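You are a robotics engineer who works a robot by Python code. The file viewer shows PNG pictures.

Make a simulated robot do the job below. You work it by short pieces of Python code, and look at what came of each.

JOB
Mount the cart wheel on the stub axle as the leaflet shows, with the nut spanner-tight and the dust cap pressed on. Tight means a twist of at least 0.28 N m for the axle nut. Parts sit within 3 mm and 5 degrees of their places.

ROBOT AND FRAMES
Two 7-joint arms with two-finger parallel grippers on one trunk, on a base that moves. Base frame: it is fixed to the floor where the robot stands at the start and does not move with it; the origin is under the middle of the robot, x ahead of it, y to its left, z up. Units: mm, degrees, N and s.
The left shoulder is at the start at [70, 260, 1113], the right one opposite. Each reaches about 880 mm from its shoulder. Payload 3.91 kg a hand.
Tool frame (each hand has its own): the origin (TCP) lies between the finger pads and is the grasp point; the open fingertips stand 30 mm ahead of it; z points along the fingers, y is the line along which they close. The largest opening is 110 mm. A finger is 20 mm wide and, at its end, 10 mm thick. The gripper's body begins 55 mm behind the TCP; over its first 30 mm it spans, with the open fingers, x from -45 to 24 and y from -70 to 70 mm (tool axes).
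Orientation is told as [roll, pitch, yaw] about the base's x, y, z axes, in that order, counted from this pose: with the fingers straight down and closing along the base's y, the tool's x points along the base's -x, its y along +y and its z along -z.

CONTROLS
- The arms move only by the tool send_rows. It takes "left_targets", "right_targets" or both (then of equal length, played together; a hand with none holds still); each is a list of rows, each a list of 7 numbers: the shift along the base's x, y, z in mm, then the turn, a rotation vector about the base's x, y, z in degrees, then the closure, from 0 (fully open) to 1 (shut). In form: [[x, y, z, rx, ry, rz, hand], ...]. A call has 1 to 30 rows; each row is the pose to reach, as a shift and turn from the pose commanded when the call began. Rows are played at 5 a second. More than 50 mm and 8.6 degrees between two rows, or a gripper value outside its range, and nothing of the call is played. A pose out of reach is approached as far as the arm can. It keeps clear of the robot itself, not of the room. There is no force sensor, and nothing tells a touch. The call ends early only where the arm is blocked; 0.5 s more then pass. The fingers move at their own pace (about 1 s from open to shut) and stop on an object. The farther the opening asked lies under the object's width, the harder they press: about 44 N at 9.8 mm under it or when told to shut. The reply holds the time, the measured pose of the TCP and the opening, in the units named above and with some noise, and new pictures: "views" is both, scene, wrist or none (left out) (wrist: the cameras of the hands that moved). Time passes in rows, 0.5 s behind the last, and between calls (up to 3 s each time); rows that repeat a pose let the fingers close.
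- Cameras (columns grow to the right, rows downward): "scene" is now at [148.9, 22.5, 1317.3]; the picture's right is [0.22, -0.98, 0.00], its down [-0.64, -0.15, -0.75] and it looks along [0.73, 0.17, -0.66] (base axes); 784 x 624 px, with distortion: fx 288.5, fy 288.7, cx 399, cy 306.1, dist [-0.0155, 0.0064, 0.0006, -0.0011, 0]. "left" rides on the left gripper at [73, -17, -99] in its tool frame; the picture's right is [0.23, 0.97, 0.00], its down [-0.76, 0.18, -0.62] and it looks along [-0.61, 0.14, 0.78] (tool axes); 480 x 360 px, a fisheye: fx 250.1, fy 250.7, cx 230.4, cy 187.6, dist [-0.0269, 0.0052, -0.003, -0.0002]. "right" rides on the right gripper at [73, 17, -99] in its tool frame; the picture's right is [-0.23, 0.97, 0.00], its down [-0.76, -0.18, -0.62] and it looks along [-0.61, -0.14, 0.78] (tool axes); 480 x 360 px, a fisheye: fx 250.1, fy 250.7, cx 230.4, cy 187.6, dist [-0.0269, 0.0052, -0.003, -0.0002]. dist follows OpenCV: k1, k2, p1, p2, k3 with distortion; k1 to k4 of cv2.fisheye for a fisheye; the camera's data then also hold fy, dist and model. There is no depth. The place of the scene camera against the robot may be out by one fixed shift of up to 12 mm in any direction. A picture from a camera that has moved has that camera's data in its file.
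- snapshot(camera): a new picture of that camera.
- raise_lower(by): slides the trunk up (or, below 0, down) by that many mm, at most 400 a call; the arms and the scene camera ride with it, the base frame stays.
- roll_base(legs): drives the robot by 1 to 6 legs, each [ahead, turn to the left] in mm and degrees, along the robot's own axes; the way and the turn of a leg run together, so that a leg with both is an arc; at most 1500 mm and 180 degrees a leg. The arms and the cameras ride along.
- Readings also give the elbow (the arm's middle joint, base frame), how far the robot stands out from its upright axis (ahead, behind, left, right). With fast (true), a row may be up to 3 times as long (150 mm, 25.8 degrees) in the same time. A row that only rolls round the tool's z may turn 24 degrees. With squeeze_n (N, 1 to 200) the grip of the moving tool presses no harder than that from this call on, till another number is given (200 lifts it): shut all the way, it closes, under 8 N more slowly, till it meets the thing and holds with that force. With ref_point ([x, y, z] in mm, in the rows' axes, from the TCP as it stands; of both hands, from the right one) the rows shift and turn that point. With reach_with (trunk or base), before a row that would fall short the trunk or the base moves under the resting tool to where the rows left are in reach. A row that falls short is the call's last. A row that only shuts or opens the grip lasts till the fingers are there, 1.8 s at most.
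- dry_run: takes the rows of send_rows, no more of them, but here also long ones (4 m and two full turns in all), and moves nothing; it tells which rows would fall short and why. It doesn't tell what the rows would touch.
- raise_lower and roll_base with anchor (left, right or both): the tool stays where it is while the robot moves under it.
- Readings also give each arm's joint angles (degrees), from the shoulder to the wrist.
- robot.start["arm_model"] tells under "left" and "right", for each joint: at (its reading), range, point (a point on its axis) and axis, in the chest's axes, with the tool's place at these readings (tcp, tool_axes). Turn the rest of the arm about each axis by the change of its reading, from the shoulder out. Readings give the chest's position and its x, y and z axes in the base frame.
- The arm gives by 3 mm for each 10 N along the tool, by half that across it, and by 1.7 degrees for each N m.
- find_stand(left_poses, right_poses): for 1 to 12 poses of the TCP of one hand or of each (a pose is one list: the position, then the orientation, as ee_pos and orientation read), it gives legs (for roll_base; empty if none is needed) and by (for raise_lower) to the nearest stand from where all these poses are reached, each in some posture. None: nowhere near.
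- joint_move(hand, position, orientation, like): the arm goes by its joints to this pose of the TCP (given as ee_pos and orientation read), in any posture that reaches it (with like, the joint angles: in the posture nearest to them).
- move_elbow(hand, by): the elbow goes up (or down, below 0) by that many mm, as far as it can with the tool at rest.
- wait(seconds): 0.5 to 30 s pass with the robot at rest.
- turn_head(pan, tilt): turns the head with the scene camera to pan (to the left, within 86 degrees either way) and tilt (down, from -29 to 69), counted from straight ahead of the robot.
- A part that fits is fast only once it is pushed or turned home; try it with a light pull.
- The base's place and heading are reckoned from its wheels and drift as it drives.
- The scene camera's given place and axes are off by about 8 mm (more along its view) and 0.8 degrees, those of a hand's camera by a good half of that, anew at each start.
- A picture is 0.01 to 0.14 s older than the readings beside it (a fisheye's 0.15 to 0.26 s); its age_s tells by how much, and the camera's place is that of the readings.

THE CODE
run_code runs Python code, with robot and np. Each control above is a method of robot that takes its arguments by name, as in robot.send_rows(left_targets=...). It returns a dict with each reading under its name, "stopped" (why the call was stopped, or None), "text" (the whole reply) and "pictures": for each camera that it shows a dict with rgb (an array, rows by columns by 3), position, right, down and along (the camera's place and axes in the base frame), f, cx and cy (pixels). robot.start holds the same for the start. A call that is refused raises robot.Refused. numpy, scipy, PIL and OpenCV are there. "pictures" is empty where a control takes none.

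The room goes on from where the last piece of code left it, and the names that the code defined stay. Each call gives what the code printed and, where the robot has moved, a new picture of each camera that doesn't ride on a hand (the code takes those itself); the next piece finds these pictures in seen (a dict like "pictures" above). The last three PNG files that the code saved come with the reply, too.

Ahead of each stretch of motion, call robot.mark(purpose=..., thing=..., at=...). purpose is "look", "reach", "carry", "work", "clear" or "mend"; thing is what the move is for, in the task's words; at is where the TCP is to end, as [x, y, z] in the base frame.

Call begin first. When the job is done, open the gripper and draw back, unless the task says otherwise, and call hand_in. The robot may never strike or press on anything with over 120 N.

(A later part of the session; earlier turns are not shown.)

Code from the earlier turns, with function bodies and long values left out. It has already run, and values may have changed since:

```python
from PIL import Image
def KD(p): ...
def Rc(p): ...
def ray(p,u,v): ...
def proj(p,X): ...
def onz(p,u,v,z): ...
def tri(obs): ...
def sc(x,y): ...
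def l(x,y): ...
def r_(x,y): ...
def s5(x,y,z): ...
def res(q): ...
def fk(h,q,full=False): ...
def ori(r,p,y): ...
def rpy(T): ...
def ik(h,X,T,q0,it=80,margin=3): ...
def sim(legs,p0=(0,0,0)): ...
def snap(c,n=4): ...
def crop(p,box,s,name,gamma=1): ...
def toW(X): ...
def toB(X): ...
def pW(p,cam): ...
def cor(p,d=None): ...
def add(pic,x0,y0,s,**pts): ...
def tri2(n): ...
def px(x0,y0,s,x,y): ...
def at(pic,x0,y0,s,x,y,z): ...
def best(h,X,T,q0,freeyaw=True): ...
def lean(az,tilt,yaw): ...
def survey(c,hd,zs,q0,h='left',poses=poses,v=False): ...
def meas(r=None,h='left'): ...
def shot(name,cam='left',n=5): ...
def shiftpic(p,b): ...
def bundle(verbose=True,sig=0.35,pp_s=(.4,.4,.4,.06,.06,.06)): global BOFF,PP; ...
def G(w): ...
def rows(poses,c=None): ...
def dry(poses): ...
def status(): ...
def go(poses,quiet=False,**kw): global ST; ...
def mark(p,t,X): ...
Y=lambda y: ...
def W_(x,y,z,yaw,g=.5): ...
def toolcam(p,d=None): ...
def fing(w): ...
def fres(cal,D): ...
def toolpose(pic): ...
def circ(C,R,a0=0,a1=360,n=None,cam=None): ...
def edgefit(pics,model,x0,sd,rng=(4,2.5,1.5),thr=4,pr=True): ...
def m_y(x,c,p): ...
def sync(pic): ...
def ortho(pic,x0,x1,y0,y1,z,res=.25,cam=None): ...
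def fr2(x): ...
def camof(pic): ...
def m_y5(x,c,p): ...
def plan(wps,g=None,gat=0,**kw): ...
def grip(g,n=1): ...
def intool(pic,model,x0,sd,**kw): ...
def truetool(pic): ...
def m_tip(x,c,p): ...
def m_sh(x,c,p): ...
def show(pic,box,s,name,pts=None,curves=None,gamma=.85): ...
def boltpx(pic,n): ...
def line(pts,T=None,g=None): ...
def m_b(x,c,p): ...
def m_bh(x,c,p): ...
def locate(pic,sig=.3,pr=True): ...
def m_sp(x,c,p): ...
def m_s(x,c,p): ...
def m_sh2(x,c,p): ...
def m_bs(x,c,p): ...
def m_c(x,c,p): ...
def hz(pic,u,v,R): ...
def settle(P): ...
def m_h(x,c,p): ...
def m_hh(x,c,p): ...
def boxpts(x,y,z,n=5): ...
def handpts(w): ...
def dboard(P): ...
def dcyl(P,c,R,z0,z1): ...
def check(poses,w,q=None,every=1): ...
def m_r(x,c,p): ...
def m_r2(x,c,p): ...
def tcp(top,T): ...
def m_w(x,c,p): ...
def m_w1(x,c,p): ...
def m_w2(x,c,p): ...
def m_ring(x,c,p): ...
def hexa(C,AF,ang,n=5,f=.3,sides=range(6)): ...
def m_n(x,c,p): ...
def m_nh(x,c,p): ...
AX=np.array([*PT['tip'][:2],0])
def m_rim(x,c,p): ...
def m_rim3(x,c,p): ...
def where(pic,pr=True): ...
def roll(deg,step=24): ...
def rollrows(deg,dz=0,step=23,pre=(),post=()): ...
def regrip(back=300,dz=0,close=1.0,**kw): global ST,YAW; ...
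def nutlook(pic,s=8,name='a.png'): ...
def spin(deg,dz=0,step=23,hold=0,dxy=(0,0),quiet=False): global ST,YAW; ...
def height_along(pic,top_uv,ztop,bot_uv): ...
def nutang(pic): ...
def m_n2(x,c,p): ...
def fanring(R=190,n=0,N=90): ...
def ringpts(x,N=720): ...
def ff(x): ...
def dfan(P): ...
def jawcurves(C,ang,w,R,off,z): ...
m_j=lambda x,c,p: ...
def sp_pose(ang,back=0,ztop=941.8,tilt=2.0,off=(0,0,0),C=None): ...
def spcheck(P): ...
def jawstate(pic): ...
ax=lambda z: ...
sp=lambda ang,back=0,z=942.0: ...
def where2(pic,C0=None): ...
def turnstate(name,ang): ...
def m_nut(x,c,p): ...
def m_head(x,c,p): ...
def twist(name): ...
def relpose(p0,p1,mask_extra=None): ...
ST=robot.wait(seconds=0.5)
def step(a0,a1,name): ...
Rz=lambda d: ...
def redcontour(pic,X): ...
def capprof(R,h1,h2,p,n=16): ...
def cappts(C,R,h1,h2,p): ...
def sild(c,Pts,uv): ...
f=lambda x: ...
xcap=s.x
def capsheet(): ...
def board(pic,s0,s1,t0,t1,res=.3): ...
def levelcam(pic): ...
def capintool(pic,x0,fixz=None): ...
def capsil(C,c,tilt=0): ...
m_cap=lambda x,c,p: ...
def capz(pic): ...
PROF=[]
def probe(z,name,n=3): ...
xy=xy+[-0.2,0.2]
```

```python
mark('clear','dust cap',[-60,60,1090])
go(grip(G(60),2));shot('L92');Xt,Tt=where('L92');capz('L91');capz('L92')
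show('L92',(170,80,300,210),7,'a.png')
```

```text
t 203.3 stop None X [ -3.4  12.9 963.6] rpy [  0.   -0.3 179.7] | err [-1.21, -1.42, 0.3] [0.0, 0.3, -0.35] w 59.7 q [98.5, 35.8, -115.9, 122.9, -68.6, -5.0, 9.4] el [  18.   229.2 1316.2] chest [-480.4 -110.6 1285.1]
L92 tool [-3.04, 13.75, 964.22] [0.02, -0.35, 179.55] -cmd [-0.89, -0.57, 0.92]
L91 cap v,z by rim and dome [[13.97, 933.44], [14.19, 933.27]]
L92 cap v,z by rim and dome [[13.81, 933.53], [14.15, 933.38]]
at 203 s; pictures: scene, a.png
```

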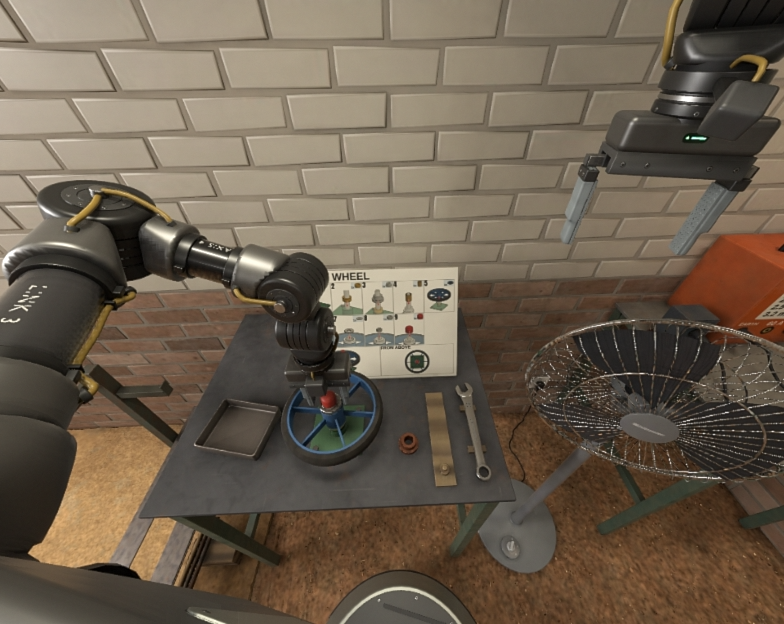

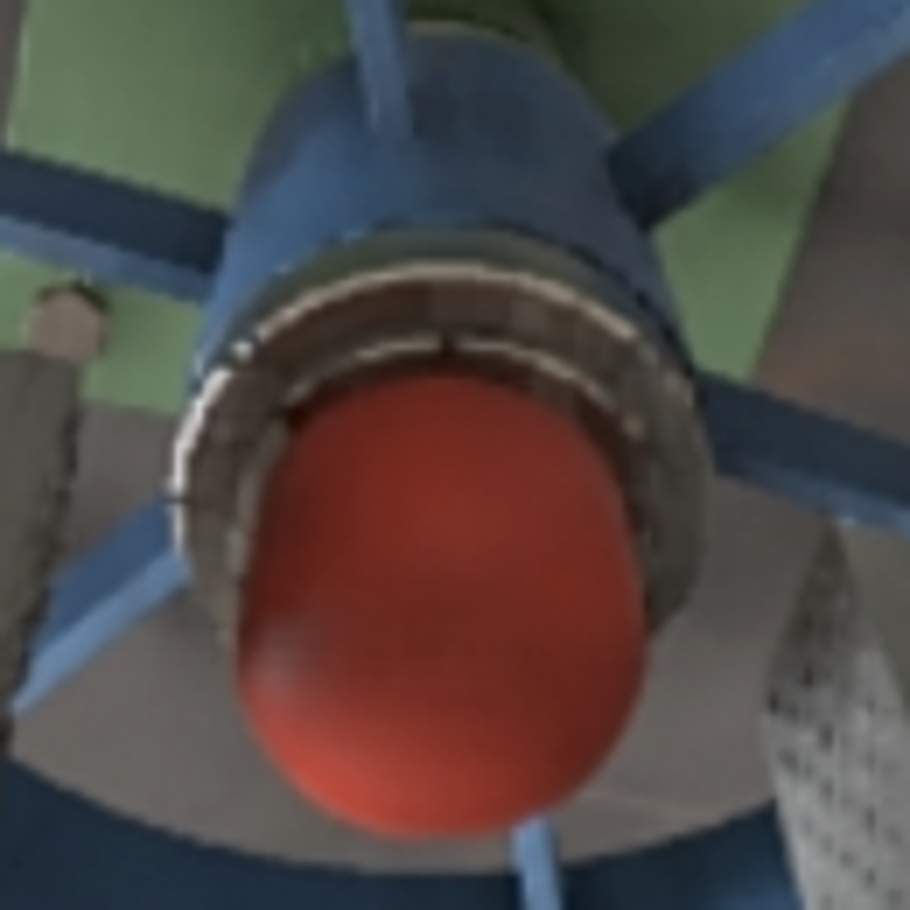

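```python
mark('work','try the dust cap with a light pull',[AX[0],AX[1],965])
go(grip(1.0,2));shot('L93');where('L93');capz('L93')
probe(964.1,'L94',4);capz('L94')
if PROF[-1][1]<964.55: probe(964.7,'L95',4);capz('L95')
```

```text
t 204.3 stop None X [ -3.   13.3 963.7] rpy [  0.   -0.3 179.7] | err [-0.82, -1.05, 0.4] [0.0, 0.3, -0.35] w 30.0 q [98.5, 35.8, -115.9, 122.8, -68.6, -4.9, 9.3] el [  18.   229.2 1316.2] chest [-480.4 -110.6 1285.1]
L93 tool [-2.95, 13.63, 964.14] [0.03, -0.41, 179.55] -cmd [-0.8, -0.68, 0.84]
L93 cap v,z by rim and dome [[13.76, 933.35], [14.1, 933.26]]
L94 cmd 964.1 true [-2.95, 13.63, 964.13] off 0.03 read [-3.0, 13.3, 963.7] cap in hand [-34.59, -30.08] chest 1285.1 205.2
L94 cap v,z by rim and dome [[13.77, 933.38], [14.1, 933.25]]
L95 cmd 964.7 true [-2.92, 13.64, 964.13] off -0.57 read [-3.0, 13.3, 963.7] cap in hand [-34.65, -30.08] chest 1283.5 206.1
L95 cap v,z by rim and dome [[13.75, 933.28], [14.11, 933.23]]
at 206 s; pictures: scene
```

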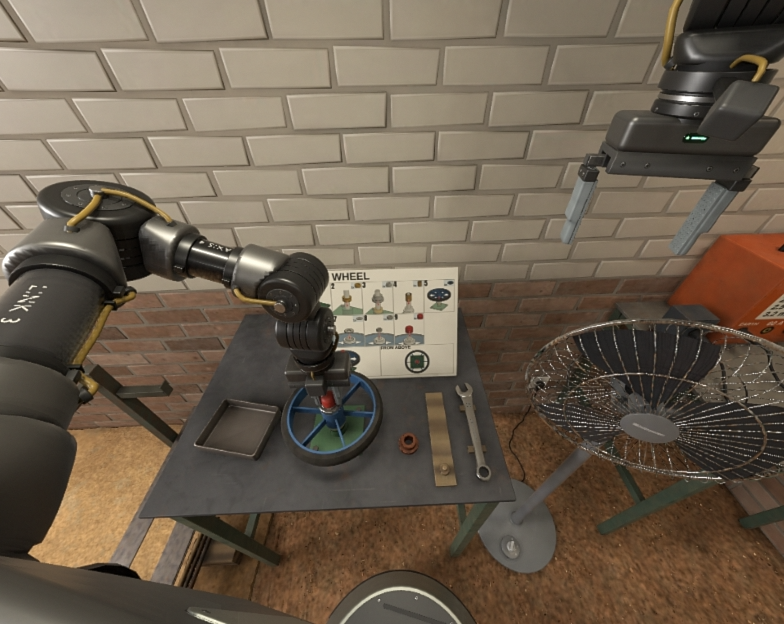

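```python
mark('clear','dust cap',[-60,60,1090])
go(grip(G(60),2));shot('L96');Xt,Tt=where('L96');capz('L96')
show('L96',(170,80,300,210),7,'a.png')
```

```text
t 207.1 stop None X [ -4.1  13.4 964.8] rpy [  0.   -0.3 179.7] | err [-1.97, -0.87, 0.1] [0.0, 0.3, -0.35] w 59.8 q [98.6, 35.8, -115.8, 122.8, -68.7, -4.8, 9.3] el [  17.6  228.1 1319.6] chest [-480.2 -111.2 1283.5]
L96 tool [-2.75, 13.53, 965.05] [-0.03, -0.4, 179.69] -cmd [-0.6, -0.79, 0.35]
L96 cap v,z by rim and dome [[13.68, 933.76], [14.06, 933.57]]
at 207 s; pictures: scene, a.png
```

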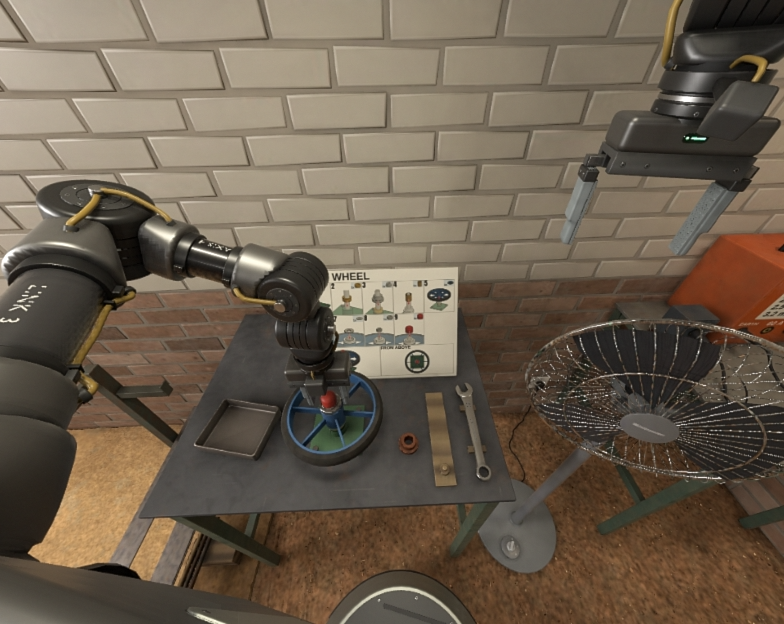

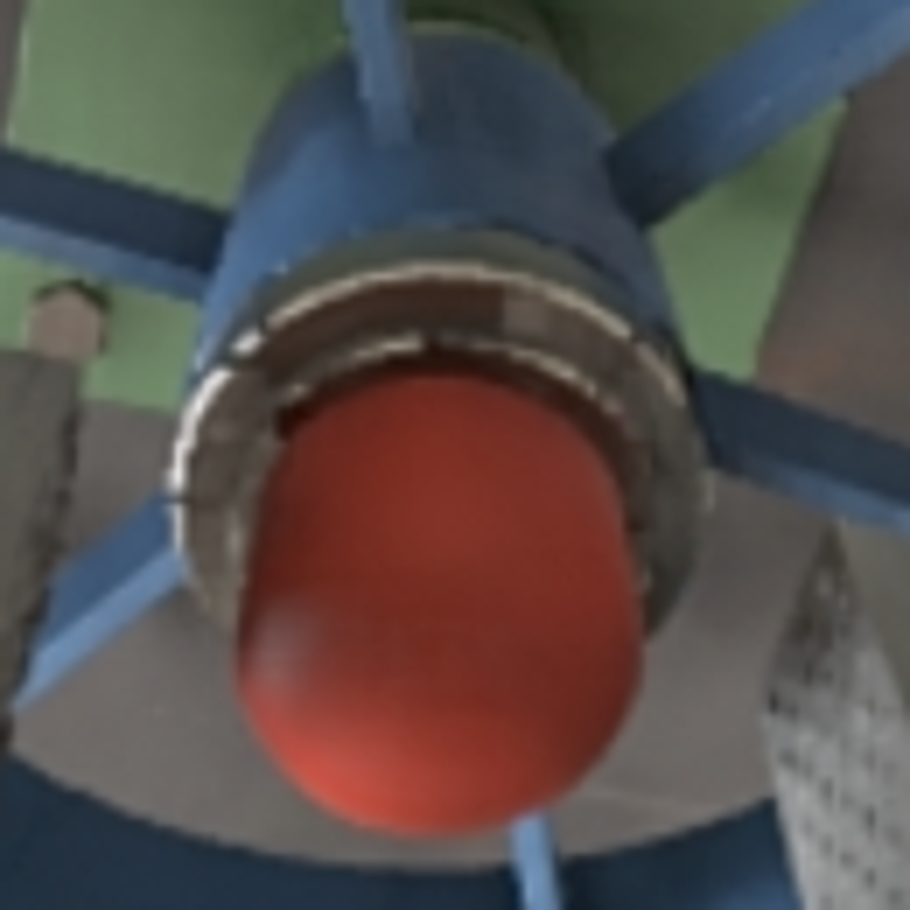

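```python
XE=np.array([-95,22,1115.])
P=settle(plan([(np.array([*xy,1015.]),Y(-180)),(XE,Y(-180))],g=0.0,gat=2,rnd=14,v=40,acc=13))
check(P,110,every=2)
mark('clear','dust cap',XE)
go(P);shot('L97');where('L97');shot('S97','scene',4)
show('L97',(0,0,480,360),2.2,'a.png');show('S97',(180,330,530,530),3,'b.png');show('S2',(180,230,530,530),2.5,'c.png')
```

```text
0 [ -2.1  14.3 977. ] board 145 arm 230 wall 321 wheel 37 axle 30 table 146 fan 324 e0 [ 100.   36. -115.  124.  -69.   -4.   10.]
2 [ -19.    15.7 1033.1] board 185 arm 270 wall 337 wheel 93 axle 63 table 202 fan 327 e0 [ 108.   37. -112.  131.  -72.    3.   17.]
4 [ -69.9   19.9 1087.9] board 256 arm 341 wall 388 wheel 147 axle 122 table 256 fan 340 e0 [ 119.   36. -112.  143.  -69.   11.   30.]
6 [ -95.   22. 1115.] board 292 arm 364 wall 413 wheel 175 axle 155 table 284 fan 351 e13 [ 145.   20. -146.  143.  -34.   14.   28.]
8 [ -95.   22. 1115.] board 292 arm 364 wall 413 wheel 175 axle 155 table 284 fan 351 e13 [ 145.   20. -146.  143.  -34.   14.   28.]
t 209.3 stop None X [ -80.8   20.8 1099.4] rpy [  0.   -0.3 179.7] | err [14.2, -1.16, -15.6] [0.0, 0.3, -0.35] w 109.6 q [141.0, 21.0, -146.2, 143.9, -35.8, 7.8, 26.9] el [ -74.6  171.7 1547.8] chest [-479.8 -111.6 1285. ]
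L97 tool [-79.35, 21.92, 1097.53] [-0.15, -0.33, 179.61] -cmd [15.65, -0.08, -17.47]
at 209 s; pictures: scene, a.png, b.png, c.png
```

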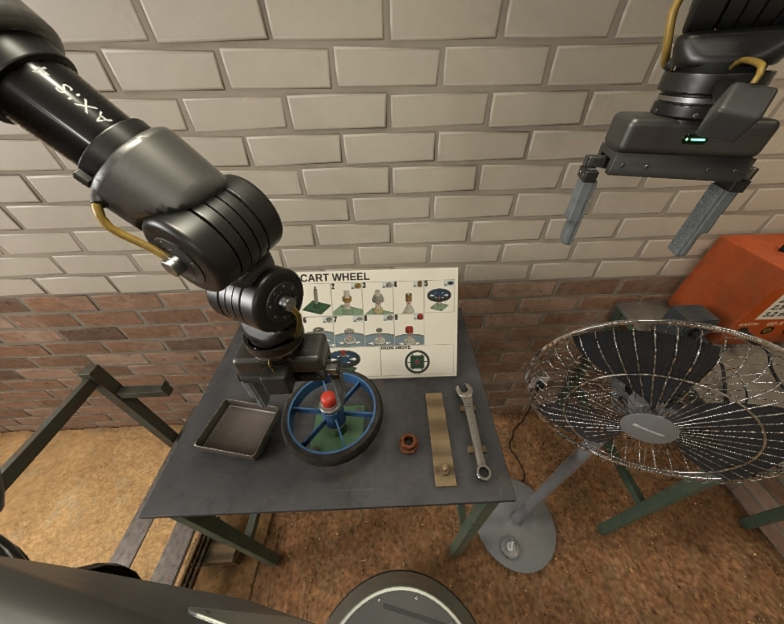

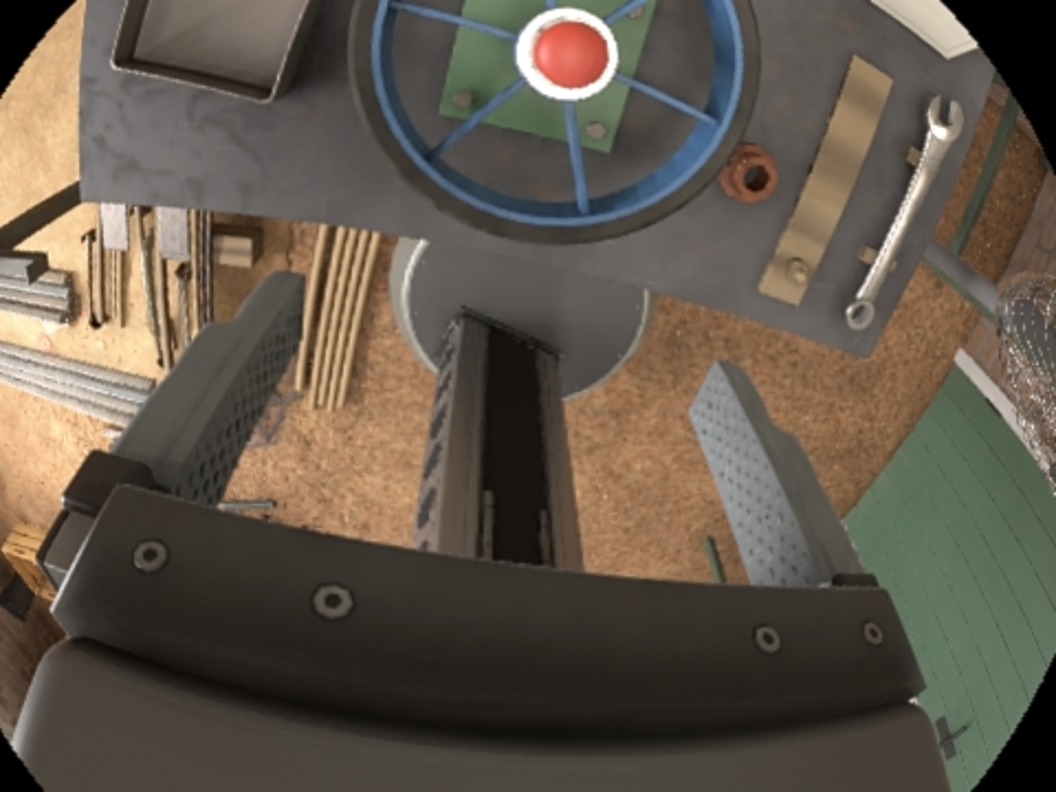

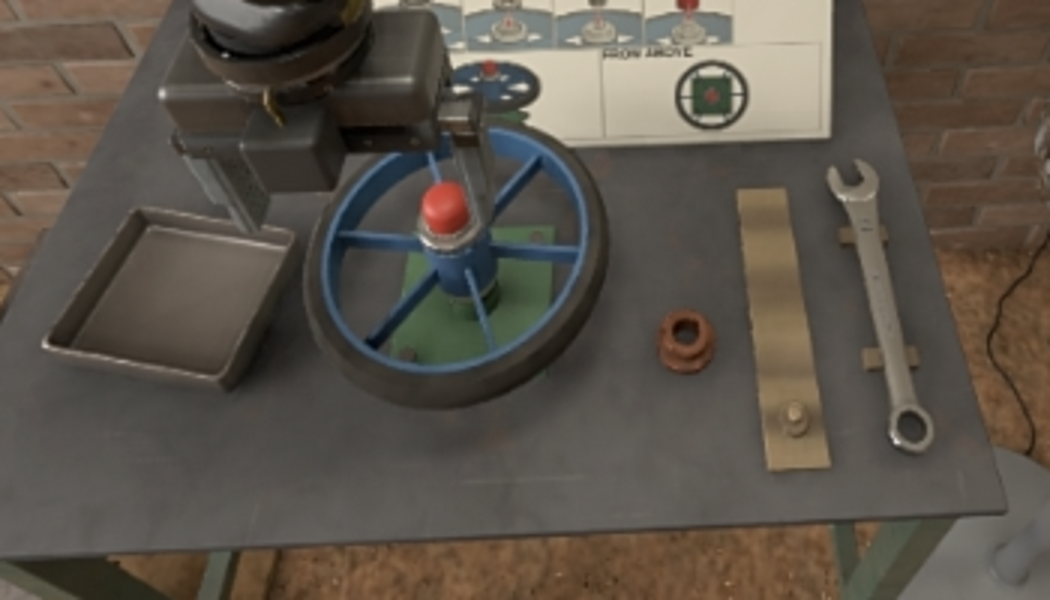

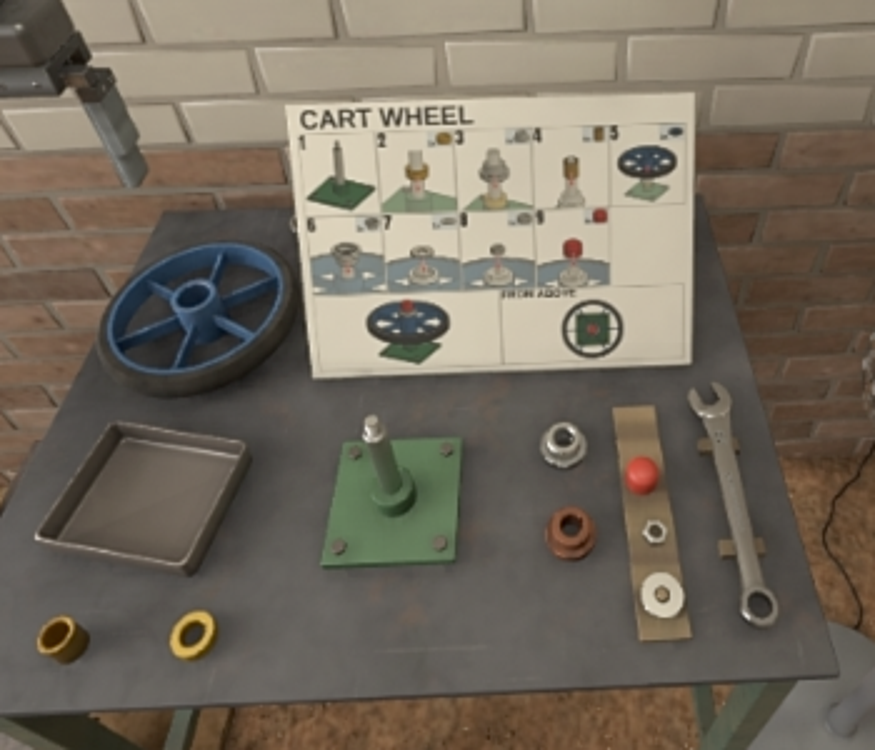

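```python
print(ST['stopped'],ST['text'][:400])
c=camof('L97');print(np.round(c['position']))
def m_two(x,c,p):
    if p=='L97':return [circ([x[0],x[1],x[2]+xcap[4]+.6],xcap[3],n=40)]
    return capsil(x[:3],c)
x=edgefit(['L96','L97'],m_two,[AX[0],AX[1],933.5],[3,3,4],rng=(3,2,1.3))
xf2=edgefit(['L97'],lambda x,c,p:[circ([x[0],x[1],929],x[2],n=40)],[AX[0],AX[1],22.85],[3,3,2],rng=(3,2,1.3))
print('cap off flange centre',np.round(x[:2]-xf2[:2],2).tolist())
show('L97',(225,0,295,55),12,'a.png',curves=m_two(x,c,'L97'))
a=ortho('S2',-190,150,-370,340,812,.8);b=ortho('S97',-190,150,-370,340,812,.8);Image.fromarray(np.vstack([a,b])).save('b.png')
```

```text
None time_s: 209.3
left_ee_pos: [922.0, 144.4, 1099.4]
left_orientation: [0.0, -0.3, 157.3]
left_width: 109.6
left_joint angles: [141.0, 21.0, -146.2, 143.9, -35.8, 7.8, 26.9]
left_elbow: [985.1, 281.6, 1547.8]
left hand out of reach, approached as far as the arm can: row 6 (row 6: joint 3, 4 at its end (1 is at the shoulder); short by 10.0 mm and 0.0 degrees)
right_ee_pos: [800.6, -261.9, 1338.7]
righ
[  -7.   41. 1189.]
fit [-4.21, 13.84, 933.49] +- [0.1, 0.07, 0.17] n 83 med 0.19
fit [-4.08, 13.14, 22.81] +- [0.11, 0.11, 0.08] n 40 med 0.16
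cap off flange centre [-0.14, 0.7]
at 209 s; pictures: a.png, b.png
```

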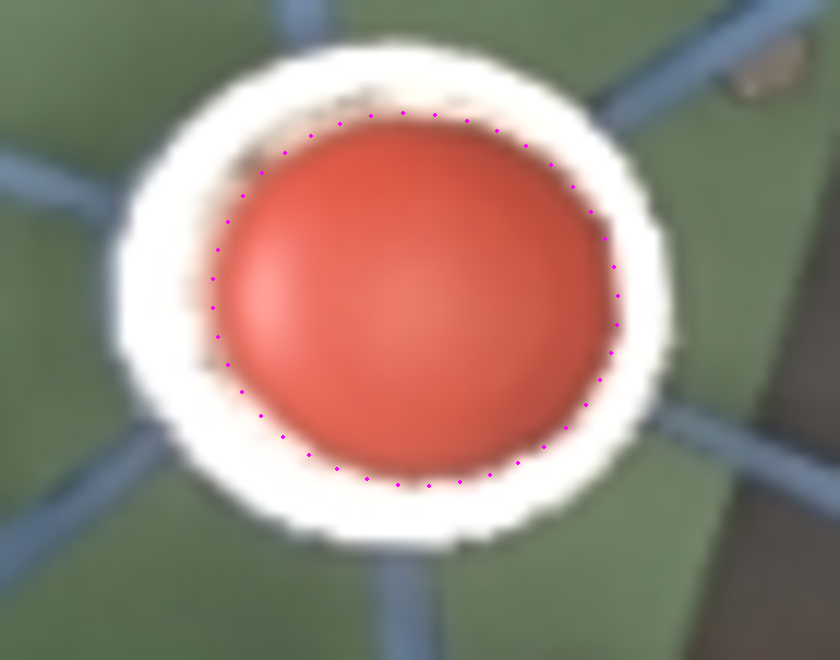

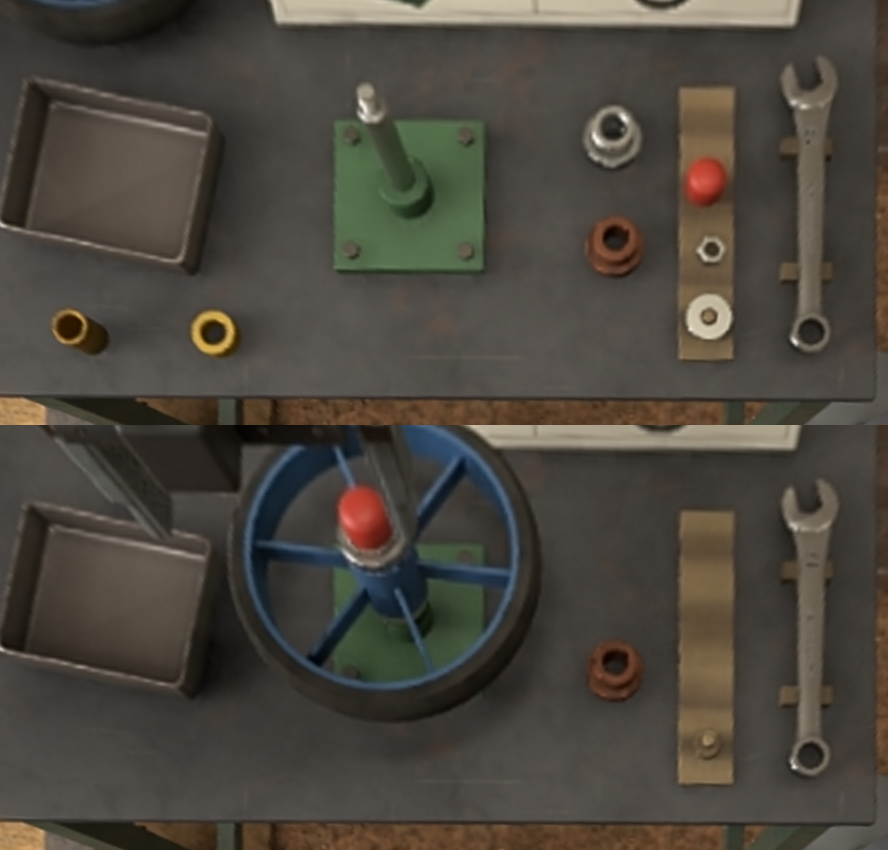

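Request:
hand_in()

```text
Handed in.
```

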